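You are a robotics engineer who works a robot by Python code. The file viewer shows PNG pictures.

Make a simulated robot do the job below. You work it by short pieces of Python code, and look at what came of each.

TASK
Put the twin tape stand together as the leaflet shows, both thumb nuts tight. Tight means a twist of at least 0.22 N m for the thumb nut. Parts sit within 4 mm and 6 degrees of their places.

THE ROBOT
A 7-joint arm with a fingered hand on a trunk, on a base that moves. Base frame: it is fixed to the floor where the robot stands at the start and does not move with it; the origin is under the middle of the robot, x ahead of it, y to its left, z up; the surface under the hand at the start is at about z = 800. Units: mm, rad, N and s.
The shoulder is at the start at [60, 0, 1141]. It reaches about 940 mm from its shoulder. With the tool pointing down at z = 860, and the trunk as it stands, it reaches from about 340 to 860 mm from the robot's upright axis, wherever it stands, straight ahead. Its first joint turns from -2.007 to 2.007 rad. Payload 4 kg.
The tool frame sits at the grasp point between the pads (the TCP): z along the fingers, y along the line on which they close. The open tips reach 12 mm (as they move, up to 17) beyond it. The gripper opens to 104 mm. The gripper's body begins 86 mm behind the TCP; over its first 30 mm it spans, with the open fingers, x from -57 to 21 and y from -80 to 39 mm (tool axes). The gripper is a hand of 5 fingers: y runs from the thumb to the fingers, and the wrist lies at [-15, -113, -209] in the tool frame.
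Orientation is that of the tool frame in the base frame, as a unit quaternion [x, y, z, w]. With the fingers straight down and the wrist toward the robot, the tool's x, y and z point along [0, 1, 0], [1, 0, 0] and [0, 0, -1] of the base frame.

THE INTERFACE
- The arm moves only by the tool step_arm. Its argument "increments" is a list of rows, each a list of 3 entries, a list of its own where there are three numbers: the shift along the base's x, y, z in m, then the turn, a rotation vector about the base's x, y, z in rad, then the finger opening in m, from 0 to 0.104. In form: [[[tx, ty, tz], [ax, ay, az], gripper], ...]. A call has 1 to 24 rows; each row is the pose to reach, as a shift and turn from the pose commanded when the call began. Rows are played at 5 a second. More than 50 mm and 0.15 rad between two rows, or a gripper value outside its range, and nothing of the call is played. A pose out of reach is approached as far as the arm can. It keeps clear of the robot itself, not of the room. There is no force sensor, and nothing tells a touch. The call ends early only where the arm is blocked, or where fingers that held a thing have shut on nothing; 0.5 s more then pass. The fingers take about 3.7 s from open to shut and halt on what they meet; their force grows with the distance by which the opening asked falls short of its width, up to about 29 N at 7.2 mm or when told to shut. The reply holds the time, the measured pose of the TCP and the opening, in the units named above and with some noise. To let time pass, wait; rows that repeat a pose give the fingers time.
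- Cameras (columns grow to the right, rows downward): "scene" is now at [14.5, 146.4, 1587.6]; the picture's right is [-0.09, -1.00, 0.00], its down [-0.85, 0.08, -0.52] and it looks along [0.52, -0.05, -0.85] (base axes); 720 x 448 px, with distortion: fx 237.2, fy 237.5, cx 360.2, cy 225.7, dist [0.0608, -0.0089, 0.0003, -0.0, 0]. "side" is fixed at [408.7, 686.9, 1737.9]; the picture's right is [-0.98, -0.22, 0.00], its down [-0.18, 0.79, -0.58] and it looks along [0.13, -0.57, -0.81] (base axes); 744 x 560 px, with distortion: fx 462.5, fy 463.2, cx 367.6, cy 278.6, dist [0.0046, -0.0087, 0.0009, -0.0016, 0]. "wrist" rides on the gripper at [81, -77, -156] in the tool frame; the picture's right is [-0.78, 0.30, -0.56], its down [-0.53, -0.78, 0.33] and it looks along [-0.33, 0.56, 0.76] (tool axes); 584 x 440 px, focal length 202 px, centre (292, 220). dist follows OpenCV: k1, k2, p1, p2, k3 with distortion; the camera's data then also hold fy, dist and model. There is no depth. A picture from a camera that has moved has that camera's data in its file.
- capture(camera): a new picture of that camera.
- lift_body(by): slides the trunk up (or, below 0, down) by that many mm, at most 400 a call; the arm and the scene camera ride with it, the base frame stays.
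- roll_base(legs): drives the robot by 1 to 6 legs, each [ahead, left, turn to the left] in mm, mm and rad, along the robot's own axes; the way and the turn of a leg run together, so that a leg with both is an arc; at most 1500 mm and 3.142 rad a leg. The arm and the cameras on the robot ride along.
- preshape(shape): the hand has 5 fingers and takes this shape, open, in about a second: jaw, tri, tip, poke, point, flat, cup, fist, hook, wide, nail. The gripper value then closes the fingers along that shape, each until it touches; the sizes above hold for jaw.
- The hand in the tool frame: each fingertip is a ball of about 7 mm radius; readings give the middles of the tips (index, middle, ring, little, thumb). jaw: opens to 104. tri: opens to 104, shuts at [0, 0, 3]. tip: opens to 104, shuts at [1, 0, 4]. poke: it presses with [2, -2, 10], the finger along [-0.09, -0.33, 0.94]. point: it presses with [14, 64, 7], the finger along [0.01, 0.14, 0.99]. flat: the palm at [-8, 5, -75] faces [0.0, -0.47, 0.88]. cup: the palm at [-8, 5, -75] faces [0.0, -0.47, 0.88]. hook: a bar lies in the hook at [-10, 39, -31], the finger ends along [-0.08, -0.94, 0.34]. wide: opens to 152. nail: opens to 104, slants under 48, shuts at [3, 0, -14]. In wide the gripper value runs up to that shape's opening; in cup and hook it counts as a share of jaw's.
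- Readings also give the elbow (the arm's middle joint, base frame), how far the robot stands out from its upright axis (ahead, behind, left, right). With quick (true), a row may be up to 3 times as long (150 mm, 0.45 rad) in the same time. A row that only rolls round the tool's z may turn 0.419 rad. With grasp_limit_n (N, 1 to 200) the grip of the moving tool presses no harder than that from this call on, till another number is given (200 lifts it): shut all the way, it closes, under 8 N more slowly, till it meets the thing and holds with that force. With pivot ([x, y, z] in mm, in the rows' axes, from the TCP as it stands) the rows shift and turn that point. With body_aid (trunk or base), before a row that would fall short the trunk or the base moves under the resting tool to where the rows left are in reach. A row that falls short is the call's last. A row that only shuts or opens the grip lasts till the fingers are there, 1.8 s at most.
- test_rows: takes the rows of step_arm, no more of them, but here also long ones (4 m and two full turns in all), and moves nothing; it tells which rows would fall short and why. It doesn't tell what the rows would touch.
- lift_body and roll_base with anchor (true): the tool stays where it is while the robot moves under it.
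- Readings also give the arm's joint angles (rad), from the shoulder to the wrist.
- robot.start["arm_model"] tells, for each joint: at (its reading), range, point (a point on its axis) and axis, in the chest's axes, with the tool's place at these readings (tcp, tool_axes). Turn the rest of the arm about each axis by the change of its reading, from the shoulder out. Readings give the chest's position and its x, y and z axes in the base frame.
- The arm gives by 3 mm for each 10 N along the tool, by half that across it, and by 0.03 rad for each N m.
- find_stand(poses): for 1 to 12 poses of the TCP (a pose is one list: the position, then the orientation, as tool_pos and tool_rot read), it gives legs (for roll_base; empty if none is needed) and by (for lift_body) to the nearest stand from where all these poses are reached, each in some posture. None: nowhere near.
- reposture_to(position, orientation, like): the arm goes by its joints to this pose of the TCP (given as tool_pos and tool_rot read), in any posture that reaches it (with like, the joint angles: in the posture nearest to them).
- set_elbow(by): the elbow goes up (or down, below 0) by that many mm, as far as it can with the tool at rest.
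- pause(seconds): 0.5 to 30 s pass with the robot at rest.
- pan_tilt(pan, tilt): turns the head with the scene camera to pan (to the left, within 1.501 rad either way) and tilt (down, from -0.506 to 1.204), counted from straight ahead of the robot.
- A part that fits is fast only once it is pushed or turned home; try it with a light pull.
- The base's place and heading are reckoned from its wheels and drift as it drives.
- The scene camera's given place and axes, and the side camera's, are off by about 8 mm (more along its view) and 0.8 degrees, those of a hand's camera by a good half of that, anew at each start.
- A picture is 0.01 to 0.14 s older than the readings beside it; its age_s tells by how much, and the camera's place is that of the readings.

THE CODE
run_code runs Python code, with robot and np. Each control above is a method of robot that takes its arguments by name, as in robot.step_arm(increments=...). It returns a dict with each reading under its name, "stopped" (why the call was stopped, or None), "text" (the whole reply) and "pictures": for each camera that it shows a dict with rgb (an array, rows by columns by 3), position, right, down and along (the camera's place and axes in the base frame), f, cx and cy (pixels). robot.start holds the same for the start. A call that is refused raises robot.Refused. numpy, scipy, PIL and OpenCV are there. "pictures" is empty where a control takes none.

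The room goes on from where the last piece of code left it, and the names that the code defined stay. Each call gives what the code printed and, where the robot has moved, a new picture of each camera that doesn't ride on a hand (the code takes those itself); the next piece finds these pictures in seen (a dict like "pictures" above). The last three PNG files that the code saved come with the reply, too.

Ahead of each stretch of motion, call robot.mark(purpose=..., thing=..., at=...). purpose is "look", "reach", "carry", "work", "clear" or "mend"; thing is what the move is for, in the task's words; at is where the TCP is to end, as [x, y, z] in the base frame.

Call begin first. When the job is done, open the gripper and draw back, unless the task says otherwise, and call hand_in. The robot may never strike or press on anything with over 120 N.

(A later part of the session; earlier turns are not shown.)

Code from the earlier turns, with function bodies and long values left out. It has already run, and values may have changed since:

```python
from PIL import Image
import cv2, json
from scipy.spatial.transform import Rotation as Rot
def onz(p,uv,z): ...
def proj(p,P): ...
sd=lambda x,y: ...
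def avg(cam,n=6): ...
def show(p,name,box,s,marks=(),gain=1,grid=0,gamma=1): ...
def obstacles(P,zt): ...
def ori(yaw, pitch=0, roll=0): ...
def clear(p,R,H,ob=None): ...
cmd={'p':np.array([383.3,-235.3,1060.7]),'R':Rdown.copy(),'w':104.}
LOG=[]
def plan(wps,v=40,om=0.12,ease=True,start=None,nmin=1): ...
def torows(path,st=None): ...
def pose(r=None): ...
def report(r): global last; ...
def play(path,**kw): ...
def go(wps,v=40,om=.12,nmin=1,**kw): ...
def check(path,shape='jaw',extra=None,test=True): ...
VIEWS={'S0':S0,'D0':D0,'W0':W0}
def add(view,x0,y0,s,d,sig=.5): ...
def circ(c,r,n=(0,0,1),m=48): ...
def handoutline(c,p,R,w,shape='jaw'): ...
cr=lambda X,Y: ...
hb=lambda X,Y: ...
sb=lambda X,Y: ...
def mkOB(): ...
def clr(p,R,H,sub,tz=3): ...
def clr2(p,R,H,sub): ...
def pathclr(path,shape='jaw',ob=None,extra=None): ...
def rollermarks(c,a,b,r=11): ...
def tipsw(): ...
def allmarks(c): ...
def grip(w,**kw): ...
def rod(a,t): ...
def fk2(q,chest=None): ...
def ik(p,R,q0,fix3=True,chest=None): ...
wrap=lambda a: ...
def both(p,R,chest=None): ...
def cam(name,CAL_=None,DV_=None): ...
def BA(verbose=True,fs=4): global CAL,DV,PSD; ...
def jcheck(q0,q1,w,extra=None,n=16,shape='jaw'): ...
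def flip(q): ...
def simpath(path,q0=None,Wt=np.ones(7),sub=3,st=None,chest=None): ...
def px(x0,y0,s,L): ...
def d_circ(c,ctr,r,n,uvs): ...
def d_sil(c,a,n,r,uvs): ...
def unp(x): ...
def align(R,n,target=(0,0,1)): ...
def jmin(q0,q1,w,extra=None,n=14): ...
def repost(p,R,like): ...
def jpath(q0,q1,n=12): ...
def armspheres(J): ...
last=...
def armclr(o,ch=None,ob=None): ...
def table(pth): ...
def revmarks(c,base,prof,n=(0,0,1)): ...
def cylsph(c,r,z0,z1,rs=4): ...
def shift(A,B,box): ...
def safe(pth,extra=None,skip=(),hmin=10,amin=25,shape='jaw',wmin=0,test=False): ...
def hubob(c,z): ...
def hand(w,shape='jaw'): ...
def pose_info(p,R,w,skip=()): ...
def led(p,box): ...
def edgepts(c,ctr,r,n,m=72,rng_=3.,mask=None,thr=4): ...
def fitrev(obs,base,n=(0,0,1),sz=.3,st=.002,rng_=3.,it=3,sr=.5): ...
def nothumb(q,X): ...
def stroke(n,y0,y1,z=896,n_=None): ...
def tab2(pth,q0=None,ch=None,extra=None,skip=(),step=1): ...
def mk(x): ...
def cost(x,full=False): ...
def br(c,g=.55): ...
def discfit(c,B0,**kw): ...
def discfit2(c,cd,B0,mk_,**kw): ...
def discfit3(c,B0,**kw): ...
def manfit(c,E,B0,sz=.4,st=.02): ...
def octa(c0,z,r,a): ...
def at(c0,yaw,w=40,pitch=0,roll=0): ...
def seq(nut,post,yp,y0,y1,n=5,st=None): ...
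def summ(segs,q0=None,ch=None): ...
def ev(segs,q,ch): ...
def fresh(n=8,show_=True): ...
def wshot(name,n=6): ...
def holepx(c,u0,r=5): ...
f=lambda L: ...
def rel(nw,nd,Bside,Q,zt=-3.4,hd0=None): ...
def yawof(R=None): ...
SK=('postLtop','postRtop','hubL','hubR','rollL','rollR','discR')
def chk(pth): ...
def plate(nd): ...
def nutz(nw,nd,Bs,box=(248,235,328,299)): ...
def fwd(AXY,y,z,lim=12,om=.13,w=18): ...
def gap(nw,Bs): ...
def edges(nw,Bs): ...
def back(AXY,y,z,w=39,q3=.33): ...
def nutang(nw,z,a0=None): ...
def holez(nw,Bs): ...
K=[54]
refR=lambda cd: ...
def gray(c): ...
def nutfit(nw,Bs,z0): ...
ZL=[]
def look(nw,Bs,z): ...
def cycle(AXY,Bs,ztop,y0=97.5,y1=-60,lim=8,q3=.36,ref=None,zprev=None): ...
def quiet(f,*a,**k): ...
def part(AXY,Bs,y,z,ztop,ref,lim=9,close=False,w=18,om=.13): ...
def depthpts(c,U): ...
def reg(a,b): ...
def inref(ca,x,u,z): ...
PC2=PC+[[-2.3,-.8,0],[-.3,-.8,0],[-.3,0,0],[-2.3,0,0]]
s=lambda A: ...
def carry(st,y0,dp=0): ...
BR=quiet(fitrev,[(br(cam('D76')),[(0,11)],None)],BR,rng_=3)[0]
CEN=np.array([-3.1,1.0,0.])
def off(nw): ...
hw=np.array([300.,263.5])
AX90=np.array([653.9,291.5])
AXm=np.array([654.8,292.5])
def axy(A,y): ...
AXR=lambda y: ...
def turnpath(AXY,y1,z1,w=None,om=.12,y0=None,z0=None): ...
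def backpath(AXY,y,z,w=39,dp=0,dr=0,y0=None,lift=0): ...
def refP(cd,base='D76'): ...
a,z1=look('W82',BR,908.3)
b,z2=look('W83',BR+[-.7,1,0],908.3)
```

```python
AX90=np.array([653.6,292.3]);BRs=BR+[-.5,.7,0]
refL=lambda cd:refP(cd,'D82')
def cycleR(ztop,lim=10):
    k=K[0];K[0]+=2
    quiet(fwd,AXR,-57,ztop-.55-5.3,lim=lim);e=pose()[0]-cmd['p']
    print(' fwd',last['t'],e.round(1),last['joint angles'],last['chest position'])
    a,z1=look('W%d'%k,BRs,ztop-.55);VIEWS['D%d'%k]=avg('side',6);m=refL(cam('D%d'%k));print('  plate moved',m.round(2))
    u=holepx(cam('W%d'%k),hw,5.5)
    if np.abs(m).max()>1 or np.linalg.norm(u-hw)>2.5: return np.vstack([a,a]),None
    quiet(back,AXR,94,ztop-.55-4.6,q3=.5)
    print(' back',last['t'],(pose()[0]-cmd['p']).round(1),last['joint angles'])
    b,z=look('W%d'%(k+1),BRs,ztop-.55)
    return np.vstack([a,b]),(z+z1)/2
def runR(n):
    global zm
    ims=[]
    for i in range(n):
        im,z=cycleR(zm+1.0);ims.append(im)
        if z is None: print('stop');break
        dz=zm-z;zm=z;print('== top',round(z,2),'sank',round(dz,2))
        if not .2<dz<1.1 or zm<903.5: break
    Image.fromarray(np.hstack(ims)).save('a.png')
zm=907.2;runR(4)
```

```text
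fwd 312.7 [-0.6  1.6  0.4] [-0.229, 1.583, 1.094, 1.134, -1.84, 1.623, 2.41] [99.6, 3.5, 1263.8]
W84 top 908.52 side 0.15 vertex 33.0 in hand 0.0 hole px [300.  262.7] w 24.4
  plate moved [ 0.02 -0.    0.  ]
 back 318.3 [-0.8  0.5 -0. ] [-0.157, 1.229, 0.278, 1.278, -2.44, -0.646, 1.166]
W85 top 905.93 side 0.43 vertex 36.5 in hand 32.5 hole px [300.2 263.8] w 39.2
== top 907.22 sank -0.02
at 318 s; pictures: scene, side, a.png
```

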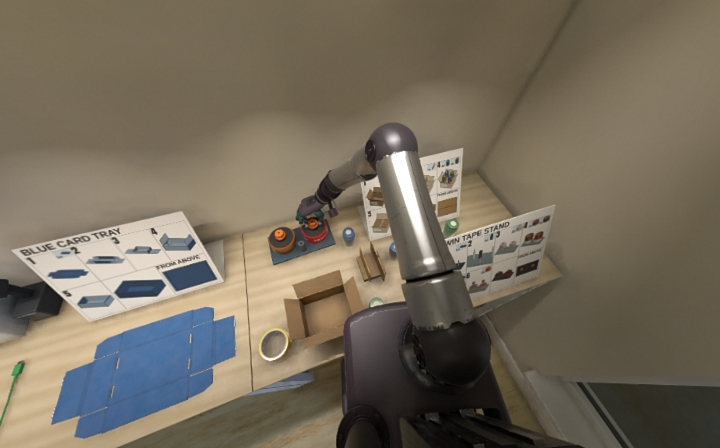

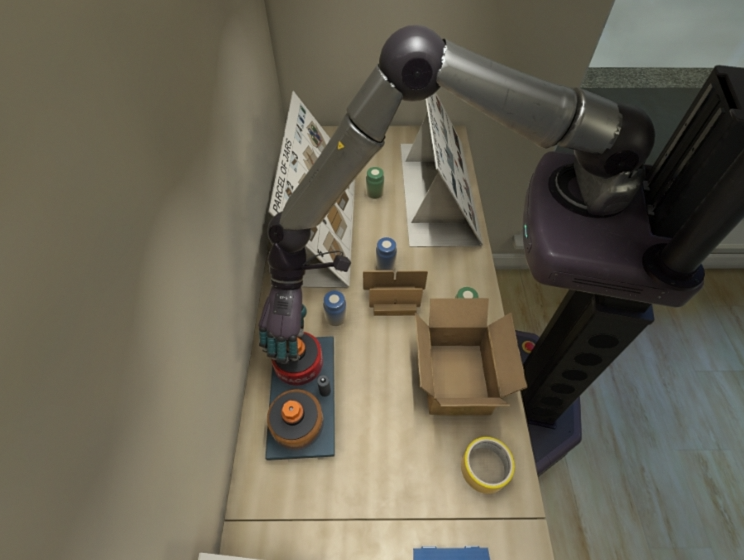

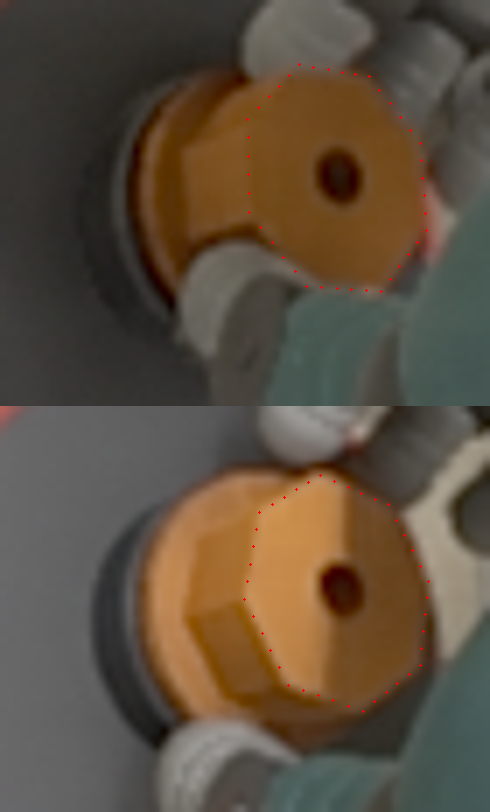

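```python
def runR(n):
    global zm
    ims=[]
    for i in range(n):
        im,z=cycleR(zm+1.8);ims.append(im)
        if z is None: print('stop');break
        z=ZL[-1][2];dz=zm-z;zm=z;print('== top',round(z,2),'sank',round(dz,2))
        if not .15<dz<1.1 or zm<902.45: break
    Image.fromarray(np.hstack(ims)).save('a.png')
zm=905.93;runR(4)
```

```text
fwd 324.2 [-1.   0.7  0.3] [-0.223, 1.58, 1.1, 1.141, -1.843, 1.628, 2.409] [100.4, 3.4, 1259.9]
W86 top 907.4 side -0.9 vertex 24.0 in hand 36.0 hole px [300. 263.] w 24.6
  plate moved [-0.   -0.02  0.  ]
 back 329.9 [-0.8  0.2 -0.4] [-0.147, 1.23, 0.293, 1.283, -2.461, -0.632, 1.178]
W87 top 905.37 side 0.41 vertex 29.5 in hand 25.5 hole px [300.6 262.9] w 38.5
== top 905.37 sank 0.56
 fwd 335.7 [-0.1  0.8 -0.5] [-0.227, 1.588, 1.093, 1.134, -1.843, 1.62, 2.416] [99.6, 2.4, 1265.4]
W88 top 907.52 side 0.46 vertex 9.5 in hand 21.5 hole px [300.1 263.9] w 22.7
  plate moved [ 0.01 -0.01  0.  ]
 back 341.2 [-0.6  0.9  0.8] [-0.147, 1.232, 0.291, 1.281, -2.452, -0.637, 1.169]
W89 top 904.87 side 0.45 vertex 5.0 in hand 1.0 hole px [300.2 263.2] w 38.4
== top 904.87 sank 0.5
 fwd 347.1 [-0.4  0.1  1.1] [-0.227, 1.585, 1.093, 1.133, -1.84, 1.623, 2.409] [100.2, 2.0, 1263.0]
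W90 top 907.24 side 0.66 vertex 36.5 in hand 3.5 hole px [299.4 264.6] w 20.2
  plate moved [ 0.01 -0.03  0.  ]
 back 352.8 [-0.9  1.   0.1] [-0.152, 1.232, 0.284, 1.279, -2.447, -0.641, 1.166]
W91 top 904.53 side 0.51 vertex 38.5 in hand 34.5 hole px [300.7 263.4] w 39.0
== top 904.53 sank 0.34
 fwd 358.5 [-1.1  0.6 -0.9] [-0.222, 1.593, 1.107, 1.134, -1.857, 1.627, 2.409] [100.9, 2.4, 1262.9]
W92 top 906.16 side 0.6 vertex 30.5 in hand 42.5 hole px [300.2 264.3] w 22.5
  plate moved [ 0.02 -0.03  0.  ]
 back 364.2 [-1.2 -0.4  0.8] [-0.14, 1.234, 0.302, 1.281, -2.464, -0.63, 1.175]
W93 top 903.79 side 0.43 vertex 32.0 in hand 28.0 hole px [299.9 263.4] w 38.0
== top 903.79 sank 0.74
at 364 s; pictures: scene, side, a.png
```

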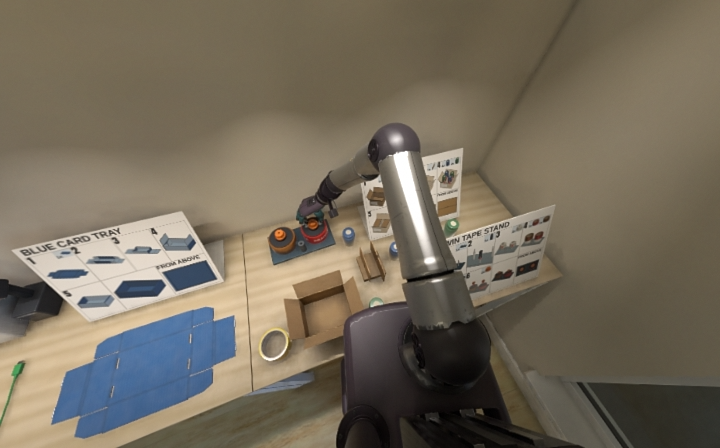

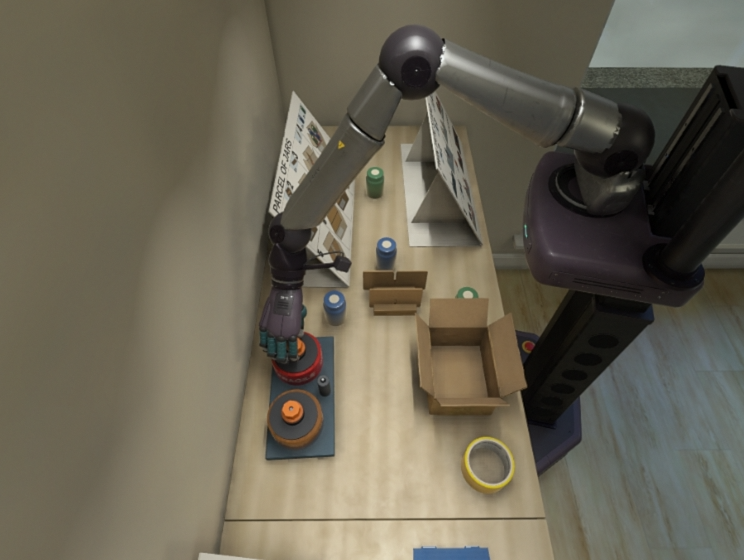

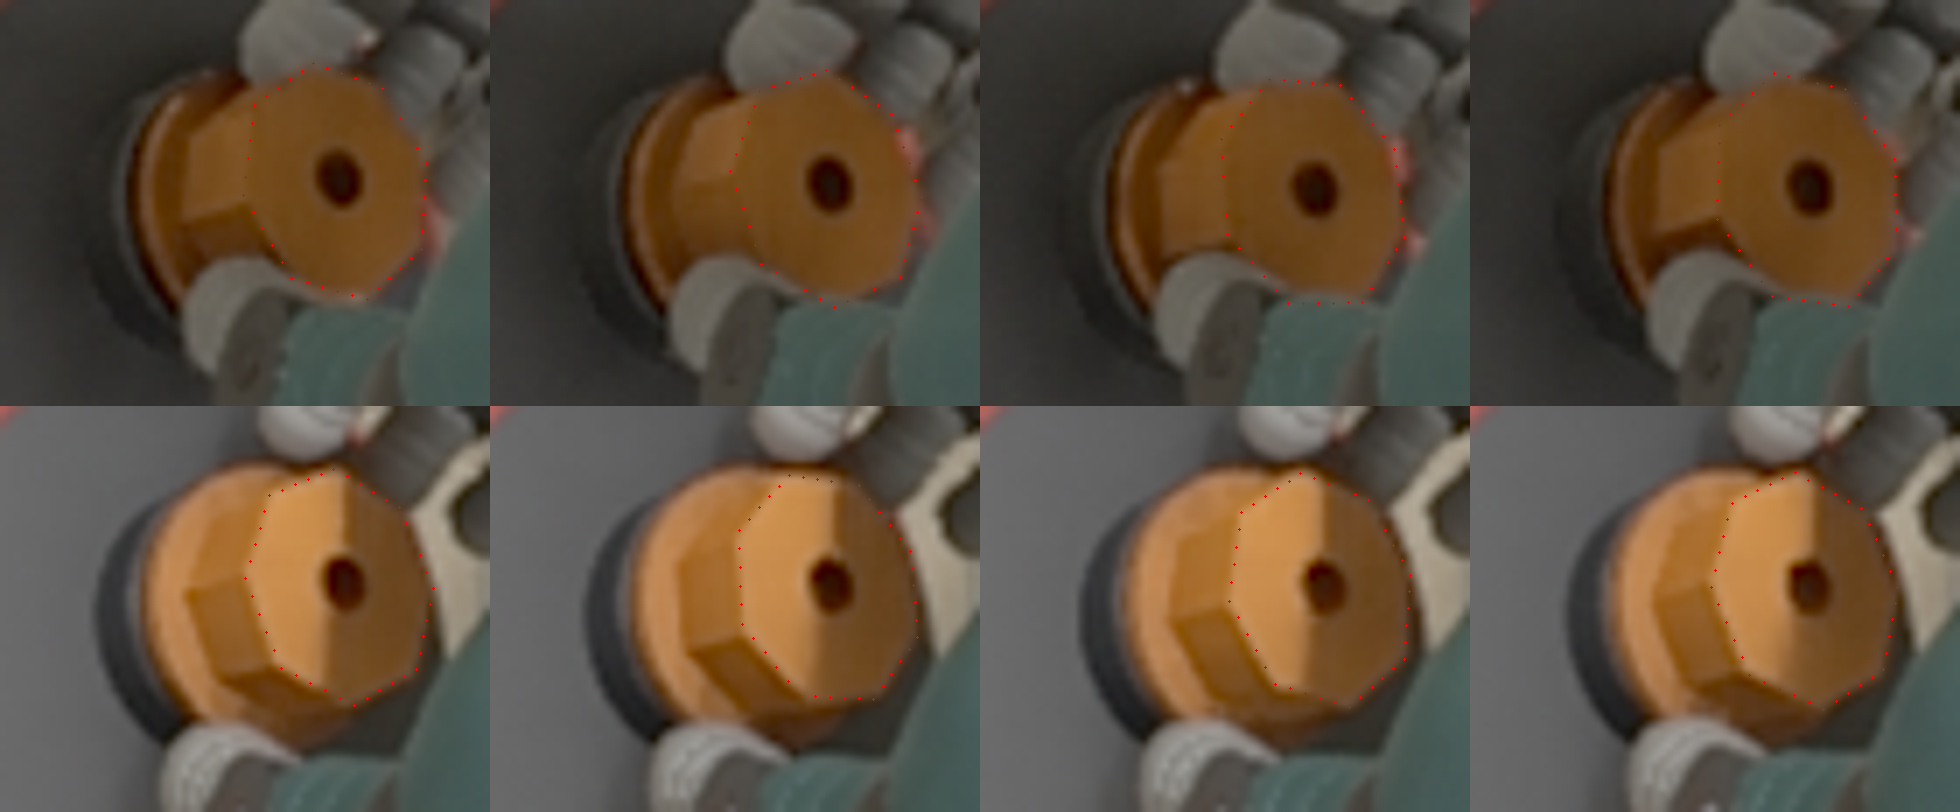

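```python
runR(3)
```

```text
fwd 369.9 [-0.6  0.4  1.9] [-0.222, 1.602, 1.103, 1.133, -1.864, 1.621, 2.407] [101.8, 2.5, 1267.3]
W94 top 906.38 side 0.32 vertex 9.5 in hand 21.5 hole px [299.  265.2] w 21.7
  plate moved [ 0.02 -0.03  0.  ]
 back 375.5 [-0.  0.  1.] [-0.154, 1.251, 0.284, 1.262, -2.45, -0.642, 1.166]
W95 top 903.39 side 0.42 vertex 9.0 in hand 5.0 hole px [300.2 263.2] w 38.9
== top 903.39 sank 0.4
 fwd 381.2 [0.2 0.7 0.5] [-0.223, 1.6, 1.108, 1.133, -1.864, 1.63, 2.405] [100.8, 1.9, 1262.3]
W96 top 905.54 side 0.36 vertex 39.0 in hand 6.0 hole px [299.7 263.6] w 23.3
  plate moved [ 0.04 -0.03 -0.  ]
 back 386.9 [-1.1  0.7  0.8] [-0.147, 1.236, 0.293, 1.279, -2.454, -0.634, 1.168]
W97 top 902.71 side 0.54 vertex 43.0 in hand 39.0 hole px [300.6 263.8] w 38.8
== top 902.71 sank 0.68
 fwd 392.7 [-0.7  0.4  0.9] [-0.232, 1.587, 1.086, 1.129, -1.838, 1.616, 2.41] [101.1, 2.3, 1262.1]
W98 top 904.69 side 0.56 vertex 34.0 in hand 1.0 hole px [299.9 263.8] w 23.2
  plate moved [ 0.02 -0.04  0.  ]
 back 398.5 [-1.6  1.5  0.1] [-0.145, 1.241, 0.298, 1.272, -2.468, -0.635, 1.18]
W99 top 902.4 side 0.45 vertex 27.5 in hand 23.5 hole px [299.9 263.4] w 37.4
== top 902.4 sank 0.31
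at 399 s; pictures: scene, side, a.png
```

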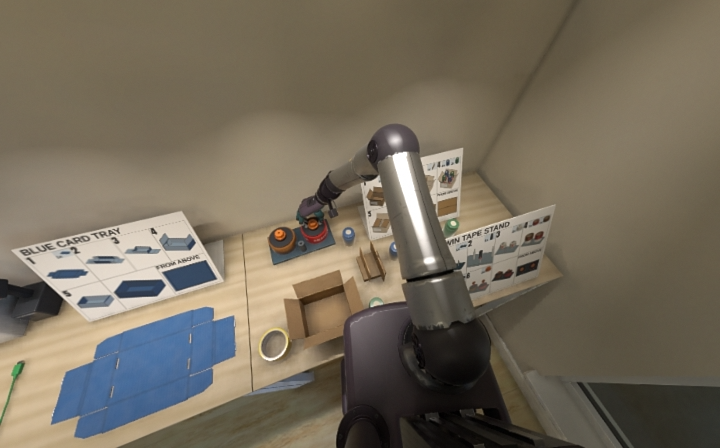

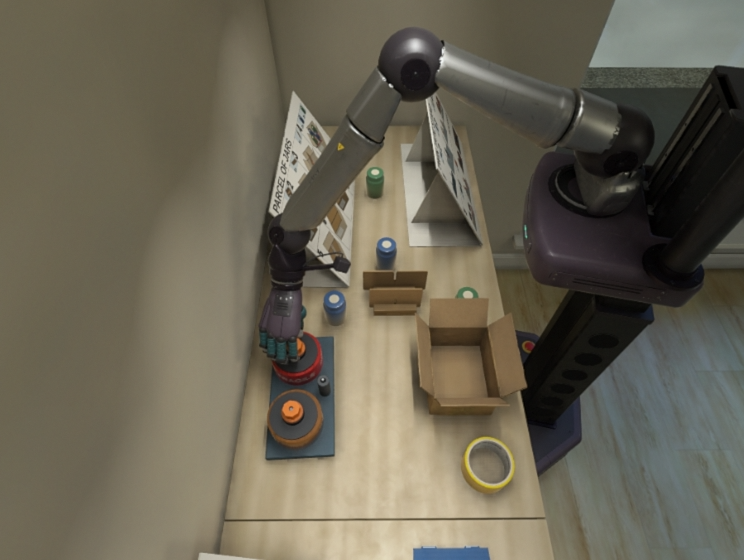

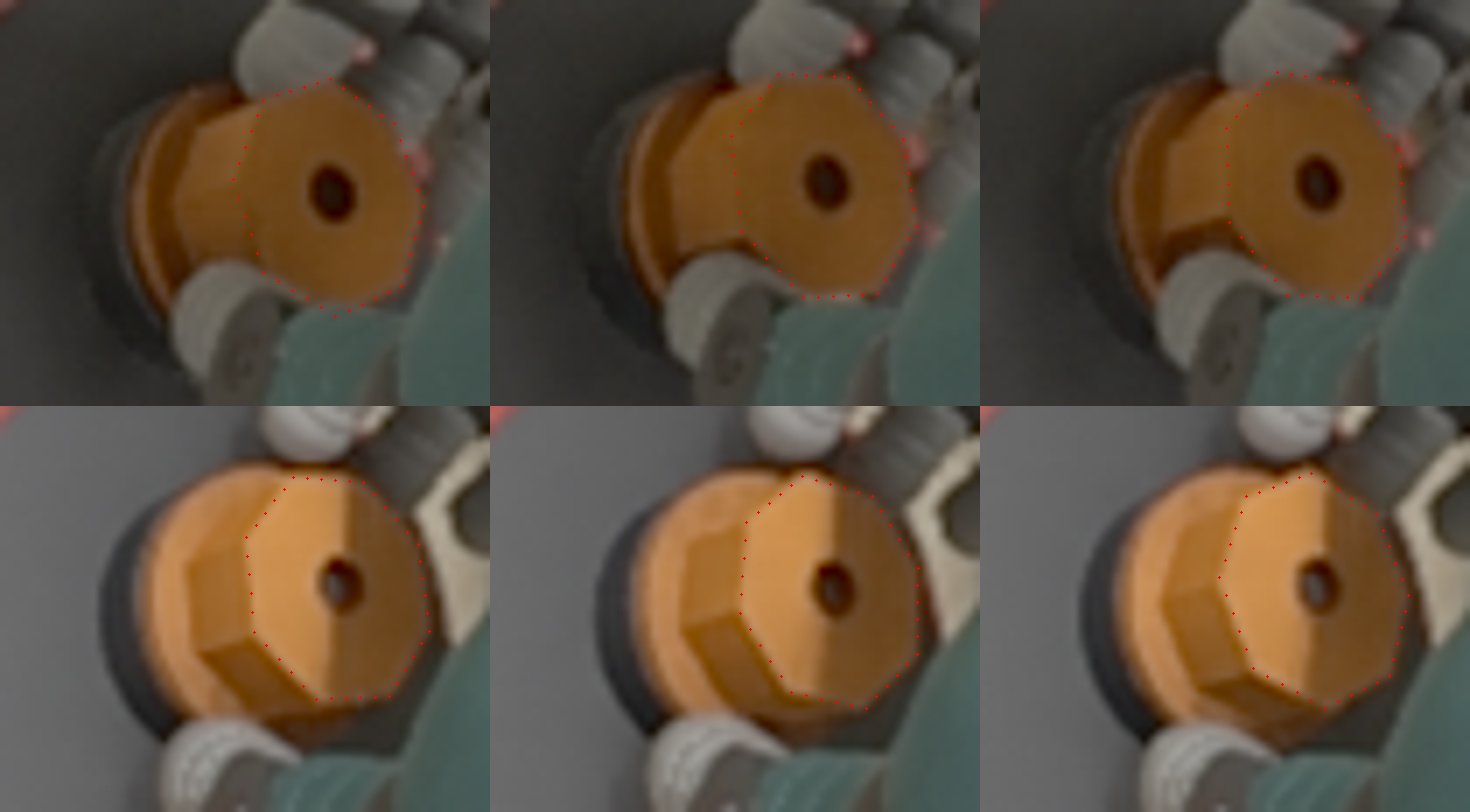

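```python
CEN=np.array([-2.5,1.0,0.])
def lag(nw): W=VIEWS[nw];return 1000*Rot.from_matrix(W['tR']@W['cmd']['R'].T).as_rotvec()[2]
print([(k,round(lag('W%d'%k),1)) for k in range(82,100)],lag('W74'),lag('W75'))
def firm(ys,z,close=True):
    for i,y in enumerate(ys):
        ok=part(AXR,BRs,y,z-.1*i,903.5,refL,lim=29,w=14,close=close and i==0,om=.11);k='W%d'%(K[0]-1)
        e=VIEWS[k]['tp']-cmd['p'];print('  lag',round(lag(k),1),'err',e.round(1))
        if not ok or lag(k)>9 or np.linalg.norm(e[:2]-[-.7,.8])>2.6: return False
    return True
ims=[];r=firm([54,22,-6,-32,-57],899.2)
Image.fromarray(np.hstack(ims[-4:])).save('a.png');print(r)
```

```text
[(82, np.float64(-1.6)), (83, np.float64(1.2)), (84, np.float64(-2.0)), (85, np.float64(0.2)), (86, np.float64(0.3)), (87, np.float64(-4.2)), (88, np.float64(-4.9)), (89, np.float64(-0.5)), (90, np.float64(-3.9)), (91, np.float64(1.4)), (92, np.float64(1.5)), (93, np.float64(-1.2)), (94, np.float64(4.5)), (95, np.float64(2.8)), (96, np.float64(1.9)), (97, np.float64(-0.2)), (98, np.float64(-0.2)), (99, np.float64(-2.5))] 19.30108387238012 4.008578733599326
t 401.4 pos [648.9 293.2 898.2] err [-2.384  0.19  -0.974] roterr [-0.003 -0.001 -0.002] w 22.3 stopped None 
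  q [0.073, 1.272, 0.681, 1.566, -2.147, 0.148, 1.189] elbow [489.4, -24.3, 1364.7] chest [99.5, 1.5, 1261.5]
W100 top 902.43 side 0.83 vertex 36.0 in hand 27.0 hole px [300.4 262.3] w 22.3
  slip 3.5 plate [-0.11  0.02  0.  ] [[7.1, 19.3, 3.1], [-10.8, 21.0, 3.8], [-27.8, 15.6, 0.3], [-42.6, 17.0, -12.7], [1.2, -16.7, 2.2]]
  lag -1.8 err [-2.3  0.3 -0.4]
t 403.5 pos [649.7 296.  899.1] err [-2.592  1.664  0.026] roterr [-0.007  0.    -0.001] w 22.6 stopped None 
  q [0.115, 1.417, 0.932, 1.635, -2.311, 0.77, 1.644] elbow [502.0, -42.1, 1317.5] chest [99.8, 2.0, 1261.5]
W101 top 902.98 side 0.91 vertex 1.0 in hand 24.0 hole px [300.5 262.1] w 22.6
  slip -3.0 plate [-0.09 -0.01  0.  ] [[7.1, 19.3, 3.1], [-10.8, 21.0, 3.8], [-27.8, 15.6, 0.3], [-42.6, 17.0, -12.7], [0.7, -17.0, 2.2]]
  lag -1.1 err [-2.6  1.6 -0.3]
t 405.0 pos [651.6 298.1 899.3] err [-2.051  3.079  0.326] roterr [0.002 0.006 0.007] w 22.5 stopped None 
  q [-0.005, 1.461, 0.977, 1.557, -2.185, 1.126, 1.97] elbow [505.4, 2.4, 1301.4] chest [100.7, 2.1, 1262.8]
W102 top 903.65 side 0.66 vertex 18.0 in hand 24.0 hole px [300.7 262.1] w 22.5
  slip 0.0 plate [-0.24 -0.07  0.  ] [[7.3, 17.6, 3.4], [-12.6, 21.7, 3.9], [-27.8, 15.6, 0.3], [-42.6, 17.0, -12.7], [0.7, -17.0, 2.2]]
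  lag 6.5 err [-1.9  2.3  0. ]
t 407.0 pos [654.5 297.9 897.4] err [-0.573  2.784 -1.474] roterr [-0.002  0.006  0.003] w 22.7 stopped None 
  q [-0.127, 1.513, 1.031, 1.379, -2.0, 1.41, 2.21] elbow [505.2, 43.6, 1279.8] chest [100.8, 2.0, 1259.7]
W103 top 903.92 side 0.72 vertex 32.5 in hand 19.5 hole px [300.9 262.2] w 22.7
  slip -4.5 plate [ 0.   -0.22  0.  ] [[7.3, 17.6, 3.4], [-12.6, 21.7, 3.9], [-27.8, 15.6, 0.3], [-42.6, 17.0, -12.7], [-1.5, -17.1, 1.4]]
  lag 2.5 err [-0.9  2.8 -0.6]
t 408.6 pos [655.6 298.7 898.3] err [-0.752  4.    -0.474] roterr [0.004 0.005 0.008] w 22.4 stopped None 
  q [-0.223, 1.593, 1.1, 1.14, -1.857, 1.618, 2.412] elbow [498.9, 78.2, 1254.7] chest [100.7, 3.5, 1262.7]
W104 top 904.49 side 1.04 vertex 13.5 in hand 25.5 hole px [300.8 262. ] w 22.4
  slip 6.0 plate [ 0.08 -0.08  0.  ] [[8.0, 17.6, 3.4], [-12.6, 21.7, 3.9], [-27.8, 15.6, 0.3], [-42.6, 17.0, -12.7], [-1.5, -17.1, 1.4]]
  lag 8.3 err [-1.1  3.  -0.6]
True
at 409 s; pictures: scene, side, a.png
```

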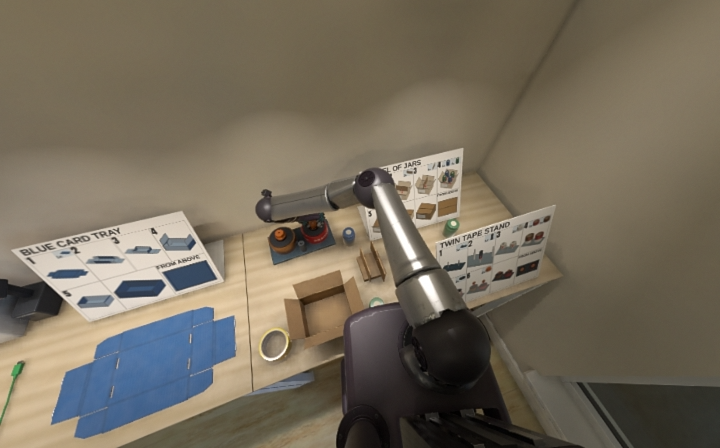

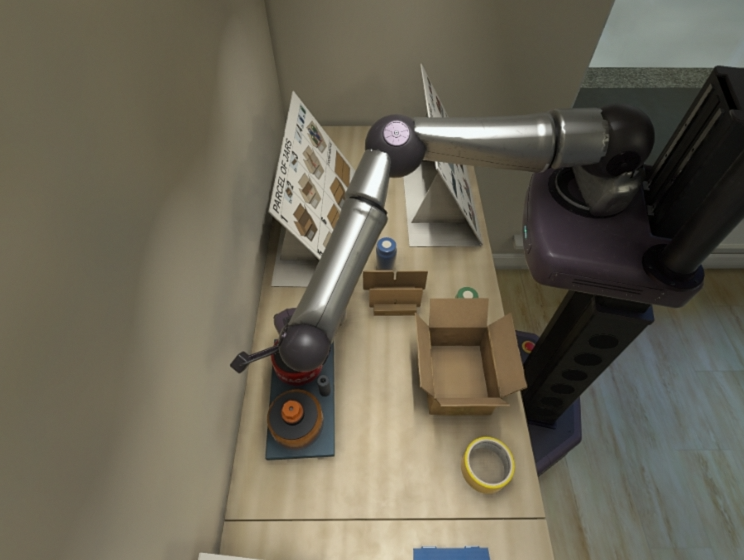

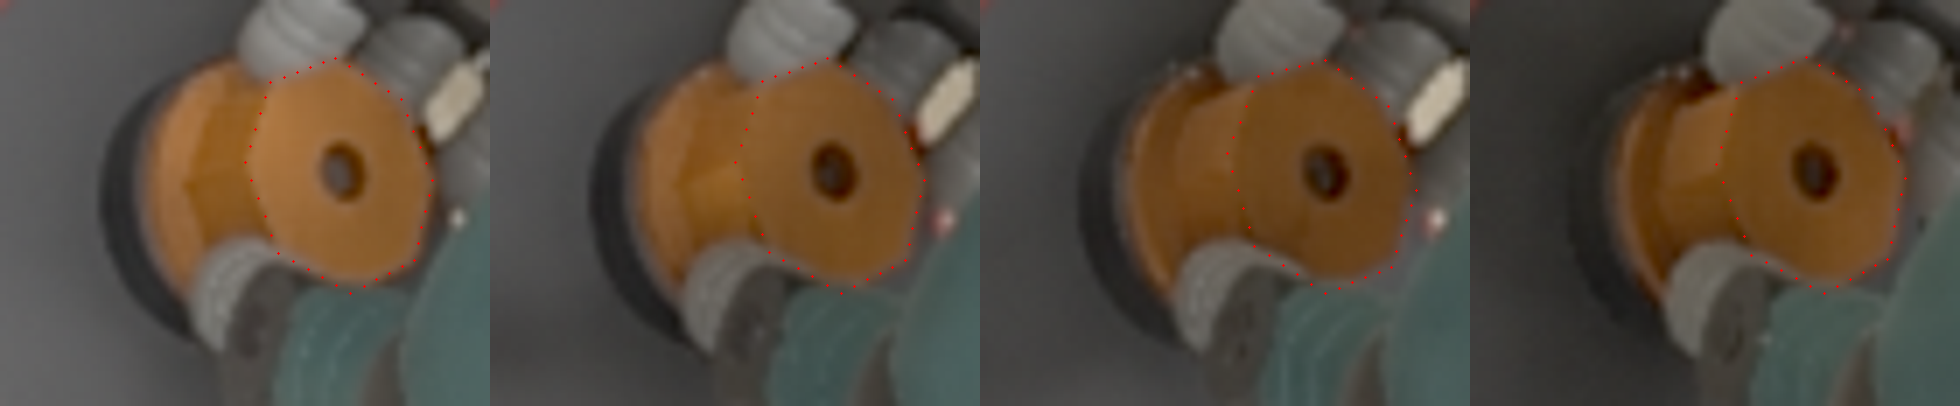

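```python
grip(39);ims=[look('W105',BRs,903)[0]];x=reg('W105','W104')[0];print('loaded minus free',x,'twist Nm',round(x[5]/30,2))
Y2=33 if x[5]>4 else 78
pth=backpath(AXR,Y2,898.6,39,dp=1,lift=.4);assert chk(pth)
robot.mark(purpose='work',thing='thumb nut',at=[float(x) for x in pth[-1][0]]);play(pth)
ims.append(look('W106',BRs,903)[0]);K[0]=107;print(lag('W106'))
Image.fromarray(np.hstack(ims)).save('a.png')
```

```text
t 409.7 pos [654.9 295.9 898. ] err [-1.452  1.2   -0.774] roterr [0.003 0.007 0.004] w 37.3 stopped None 
  q [-0.223, 1.593, 1.1, 1.138, -1.855, 1.621, 2.41] elbow [498.9, 78.2, 1254.7] chest [100.0, 1.4, 1263.1]
  tips [[7.5, 26.6, 5.3], [-12.5, 27.2, 3.8], [-27.4, 26.6, -0.2], [-42.4, 29.6, -12.0], [0.3, -28.3, 2.5]]
W105 top 904.73 side 0.83 vertex 17.5 in hand 29.5 hole px [299. 263.] w 37.3
loaded minus free [ 0.24  2.21 -0.29  2.38 -1.36  5.81] twist Nm 0.19
maxdq 0.12
13 rows arm (inf, 'rflap') hand (44.2, 'wall') limit 0.42 err 0.001 q [ 0.13  1.38  0.87  1.62 -2.31  0.56  1.51] elbow [ 500.  -45. 1329.]
t 412.9 pos [650.9 295.1 898.4] err [-0.965  1.17  -0.174] roterr [-0.007 -0.002  0.   ] w 38.6 stopped None 
  q [0.136, 1.382, 0.883, 1.628, -2.313, 0.579, 1.503] elbow [501.0, -45.9, 1328.0] chest [100.0, 0.2, 1262.7]
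W106 top 902.54 side 0.79 vertex 15.5 in hand 27.5 hole px [299.4 262.9] w 38.6
1.9152060228035128
at 413 s; pictures: scene, side, a.png
```

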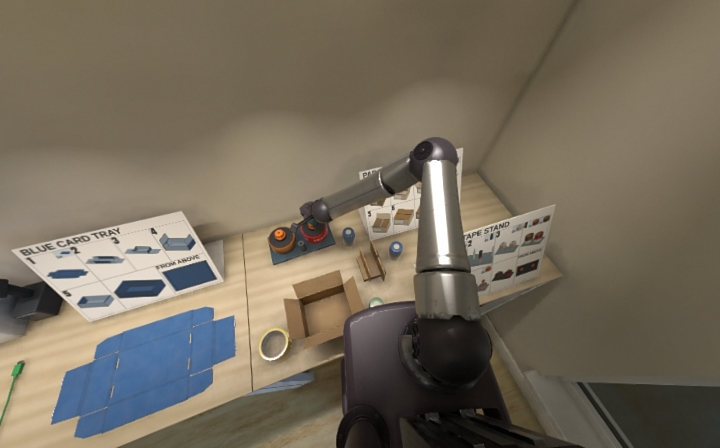

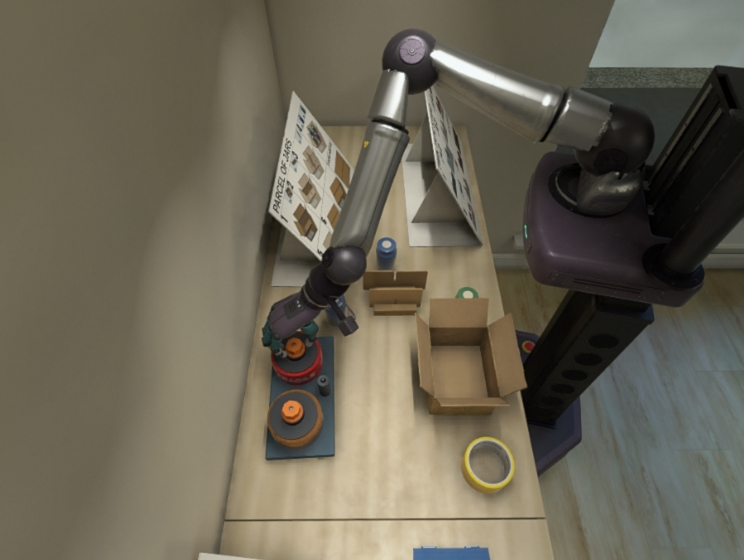

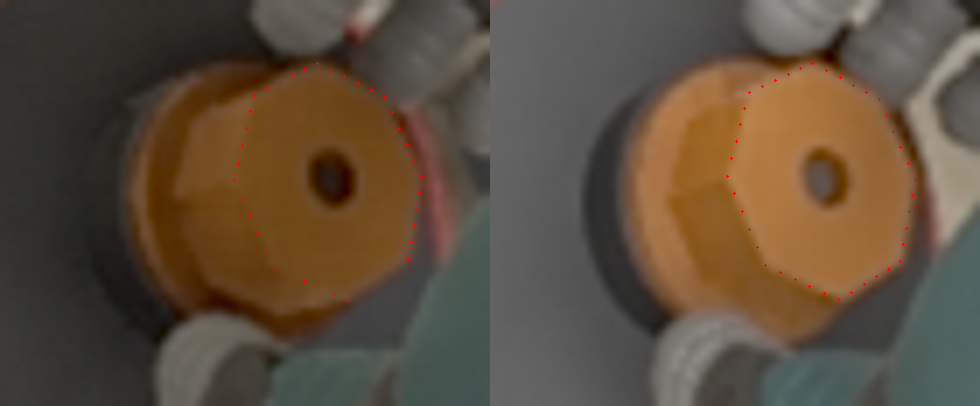

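```python
ims=[]
for i,y in enumerate([3,-13,-27,-41,-55]):
    ok=part(AXR,BRs,y,898.5,903.2,refL,lim=29,w=14,close=i==0,om=.1);k='W%d'%(K[0]-1)
    e=VIEWS[k]['tp']-cmd['p'];print('  lag',round(lag(k),1),'err',e.round(1))
    if not ok or lag(k)>14 or np.linalg.norm(e[:2]-[-.7,.8])>4: break
Image.fromarray(np.hstack(ims[-4:])).save('a.png')
```

```text
t 415.6 pos [650.9 295.6 898.9] err [-2.281  0.737  0.426] roterr [-0.004  0.001  0.006] w 19.3 stopped None 
  q [0.03, 1.438, 0.953, 1.593, -2.236, 1.012, 1.881] elbow [508.2, -10.9, 1307.6] chest [99.5, 2.5, 1262.6]
W107 top 903.28 side 0.85 vertex 1.5 in hand 43.5 hole px [300.  262.6] w 19.3
  slip 16.0 plate [-0.1  -0.08  0.  ] [[6.2, 17.5, 4.4], [-12.0, 18.6, 4.2], [-27.0, 12.1, 0.4], [-42.8, 14.1, -12.6], [-3.7, -18.5, 1.7]]
  lag 5.2 err [-1.9  0.8  0.7]
at 416 s; pictures: scene, side, a.png
```

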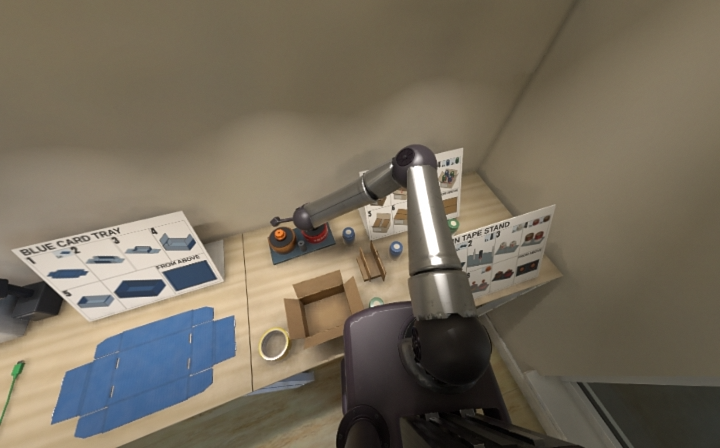

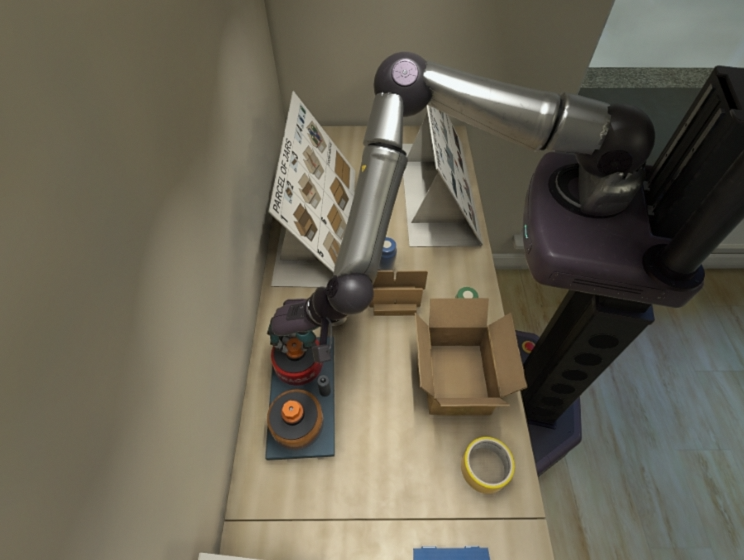

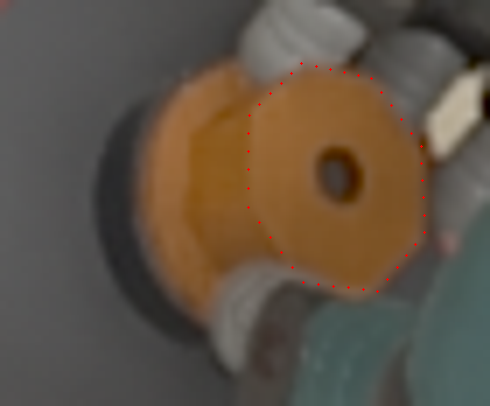

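```python
for y in [-11,-25,-39,-53]:
    ok=part(AXR,BRs,y,898.5,903.2,refL,lim=29,w=14,om=.08);k='W%d'%(K[0]-1)
    e=VIEWS[k]['tp']-cmd['p'];print('  lag',round(lag(k),1),'err',e.round(1))
    if not ok or lag(k)>14 or np.linalg.norm(e[:2]-[-.7,.8])>4: break
Image.fromarray(np.hstack(ims[-4:])).save('a.png')
```

```text
t 416.9 pos [652.3 298.4 898.9] err [-1.62   3.318  0.426] roterr [0.001 0.005 0.015] w 19.7 stopped None 
  q [-0.03, 1.466, 0.979, 1.532, -2.152, 1.176, 2.021] elbow [506.0, 12.1, 1300.8] chest [99.6, 2.8, 1262.5]
W108 top 903.61 side 0.37 vertex 37.0 in hand 3.0 hole px [299.9 262.3] w 19.7
  slip 4.5 plate [-0.3  -0.14  0.  ] [[7.7, 17.5, 3.7], [-10.3, 20.5, 4.0], [-27.0, 12.1, 0.4], [-42.8, 14.1, -12.6], [-3.3, -18.6, 1.6]]
  lag 14.0 err [-1.4  2.8  0. ]
t 418.3 pos [654.6 300.1 898.7] err [-0.089  4.955  0.226] roterr [0.004 0.001 0.014] w 19.4 stopped None 
  q [-0.093, 1.511, 1.018, 1.431, -2.075, 1.33, 2.147] elbow [504.0, 34.0, 1284.9] chest [100.8, 2.9, 1264.9]
W109 top 903.58 side 1.06 vertex 37.5 in hand 17.5 hole px [302.3 265.1] w 19.4
  slip 14.5 plate [-0.29 -0.27  0.  ] [[5.8, 15.4, 4.3], [-10.4, 19.9, 5.1], [-27.0, 12.1, 0.4], [-42.8, 14.1, -12.6], [0.7, -16.6, 1.4]]
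  lag 15.6 err [-0.3  4.7  0.2]
at 418 s; pictures: scene, side, a.png
```

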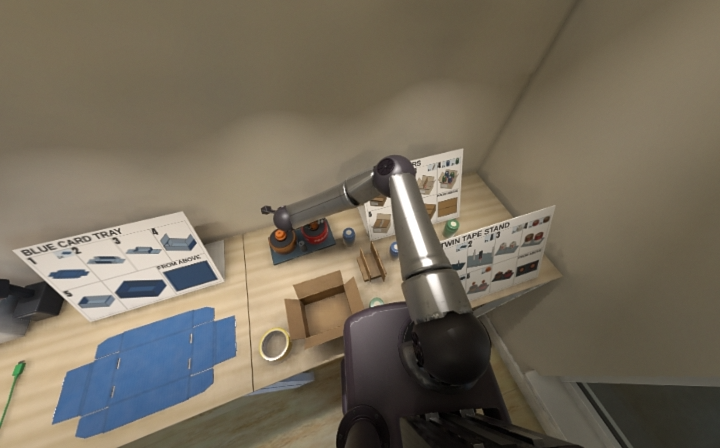

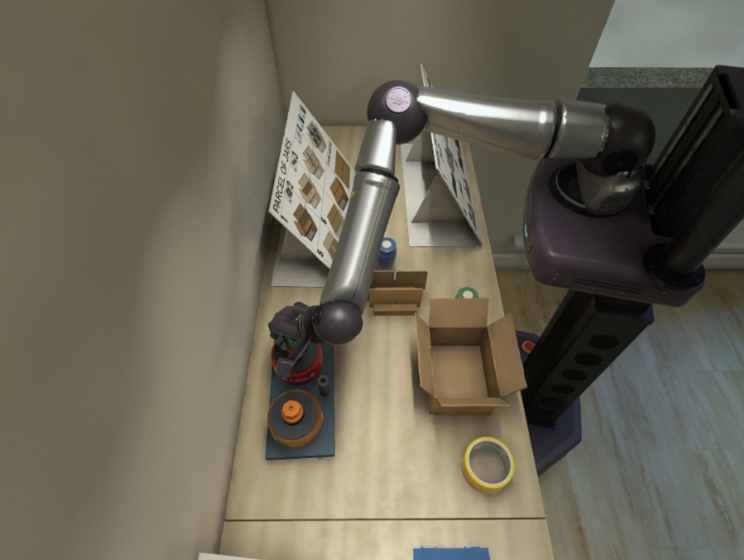

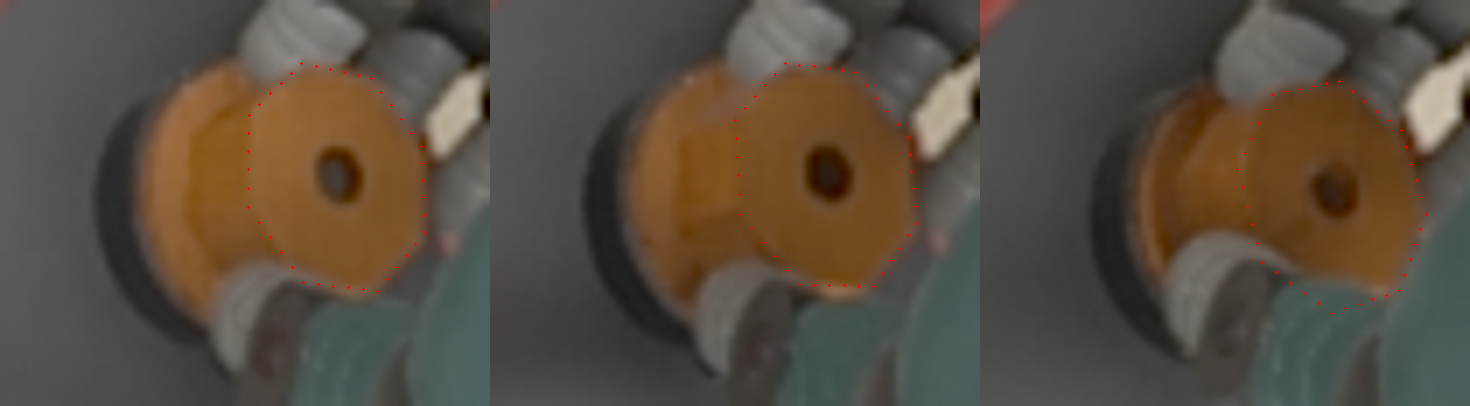

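```python
robot.mark(purpose='clear',thing='thumb nut',at=[float(x) for x in cmd['p']+[0,0,35]])
qa=np.array(last['joint angles']);ca=np.array(last['chest axes'])
grip(44);ims=[look('W110',BRs,903)[0]];K[0]=111
x=reg('W110','W109')[0];print('loaded minus free',x,'twist Nm',round(x[5]/30,2),'free lag',lag('W110'))
x=reg('W110','W108')[0];print(x,'W108 lag',x[5]-1000*np.radians(14))
x=reg('W110','W107')[0];print(x,'W107 lag',x[5]-1000*np.radians(28))
print(ca[0],last['chest axes'][0])
for c_,r_ in LOG[-6:]: print(round(yawof(c_['R'])),c_['w'],r_['chest axes'][0],r_['chest position'],r_['joint angles'])
Image.fromarray(np.hstack([show(cam(k),None,(258,238,328,296),9,[],gamma=.55) for k in ('W109','W110')])).save('a.png')
```

```text
t 419.5 pos [653.2 296.7 898.1] err [-1.489  1.555 -0.374] roterr [-0.     0.005  0.002] w 45.0 stopped None 
  q [-0.093, 1.515, 1.016, 1.428, -2.068, 1.339, 2.152] elbow [507.1, 32.4, 1288.0] chest [100.4, 1.4, 1265.6]
  tips [[6.2, 28.9, 4.2], [-11.3, 29.0, 4.1], [-27.1, 30.1, -0.2], [-42.8, 32.8, -12.4], [-0.2, -30.8, 3.2]]
W110 top 903.91 side 0.63 vertex 35.5 in hand 15.5 hole px [299.4 262.9] w 45.0
loaded minus free [ 0.91  4.4   0.98  3.05 -2.43 14.83] twist Nm 0.49 free lag 2.744105497340917
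[ -1.28   1.43   2.07   5.02   2.9  255.05] W108 lag 10.703904720793872
[ -2.05   0.2    0.81  -0.88   2.52 489.08] W107 lag 0.3878094415877058
[ 1.     0.    -0.002] [1.0, -0.0004, -0.0019]
-57 39 [1.0, -0.0004, -0.002] [100.0, 1.4, 1263.1] [-0.223, 1.593, 1.1, 1.138, -1.855, 1.621, 2.41]
33 39 [1.0, -0.0002, -0.0019] [100.0, 0.2, 1262.7] [0.136, 1.382, 0.883, 1.628, -2.313, 0.579, 1.503]
3 14 [1.0, -0.0002, -0.0017] [99.5, 2.5, 1262.6] [0.03, 1.438, 0.953, 1.593, -2.236, 1.012, 1.881]
-11 14 [1.0, 0.0, -0.0018] [99.6, 2.8, 1262.5] [-0.03, 1.466, 0.979, 1.532, -2.152, 1.176, 2.021]
-25 14 [1.0, 0.0, -0.0023] [100.8, 2.9, 1264.9] [-0.093, 1.511, 1.018, 1.431, -2.075, 1.33, 2.147]
-25 44 [1.0, -0.0004, -0.0019] [100.4, 1.4, 1265.6] [-0.093, 1.515, 1.016, 1.428, -2.068, 1.339, 2.152]
at 420 s; pictures: scene, side, a.png
```

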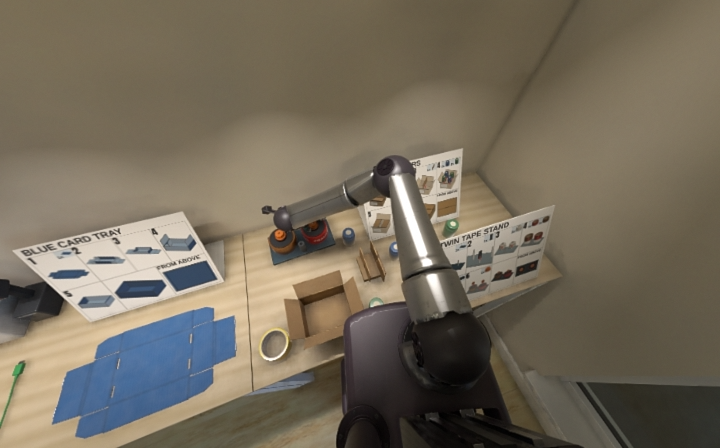

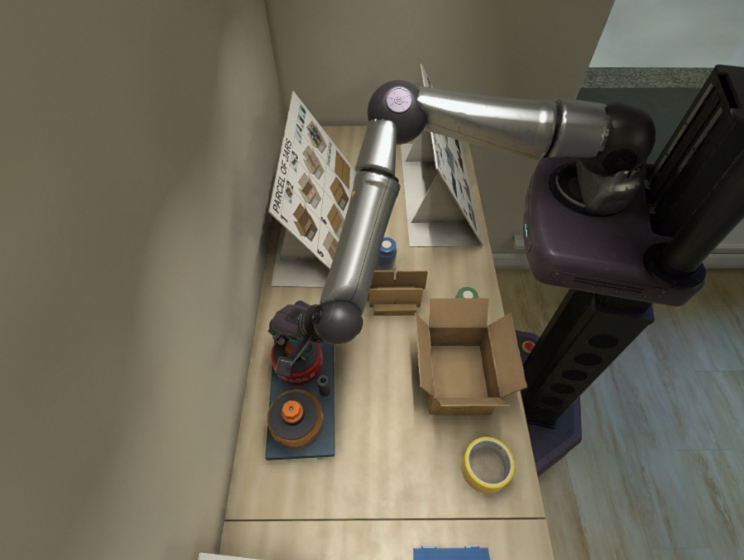

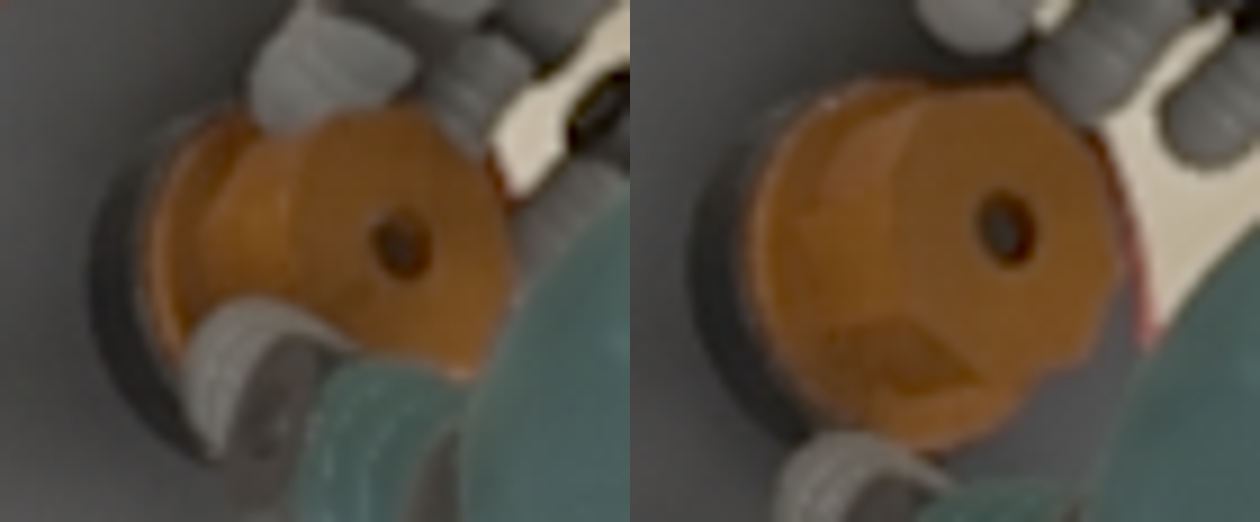

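```python
pth=plan([(cmd['p']+[0,0,32],cmd['R'],46),(cmd['p']+[-25,-8,80],ori(-22,1.5),56),([555,262,1020],ori(-12,1.5),72)],v=36)
assert safe(pth,skip=SK)
robot.mark(purpose='clear',thing='twin tape stand',at=[555.,262.,1020.]);play(pth)
wshot('W111');VIEWS['D111']=avg('side',12);VIEWS['S111']=avg('scene',8)
show(cam('W111'),'a.png',(100,90,400,330),4,[],gamma=.6)
show(cam('D111'),'b.png',(245,315,365,475),7,[],gamma=.7)
Image.fromarray(np.hstack([show(cam(k),None,(170,60,620,560),2,[],gamma=.7) for k in ('D0','D111')])).save('c.png')
```

```text
7 rows arm (inf, 'rflap') hand (51.1, 'pin') limit 0.59 err 0.0 q [ 0.11  1.22  1.19  1.96 -1.99  1.41  2.15] elbow [ 486.  -35. 1387.]
t 421.5 pos [ 554.1  262.7 1021.8] err [-0.9  0.7  1.8] roterr [-0.004  0.002 -0.   ] w 70.9 stopped None 
  q [0.106, 1.21, 1.192, 1.96, -1.979, 1.415, 2.14] elbow [480.9, -36.0, 1388.5] chest [100.5, 1.9, 1264.0]
at 421 s; pictures: scene, side, a.png, b.png, c.png
```

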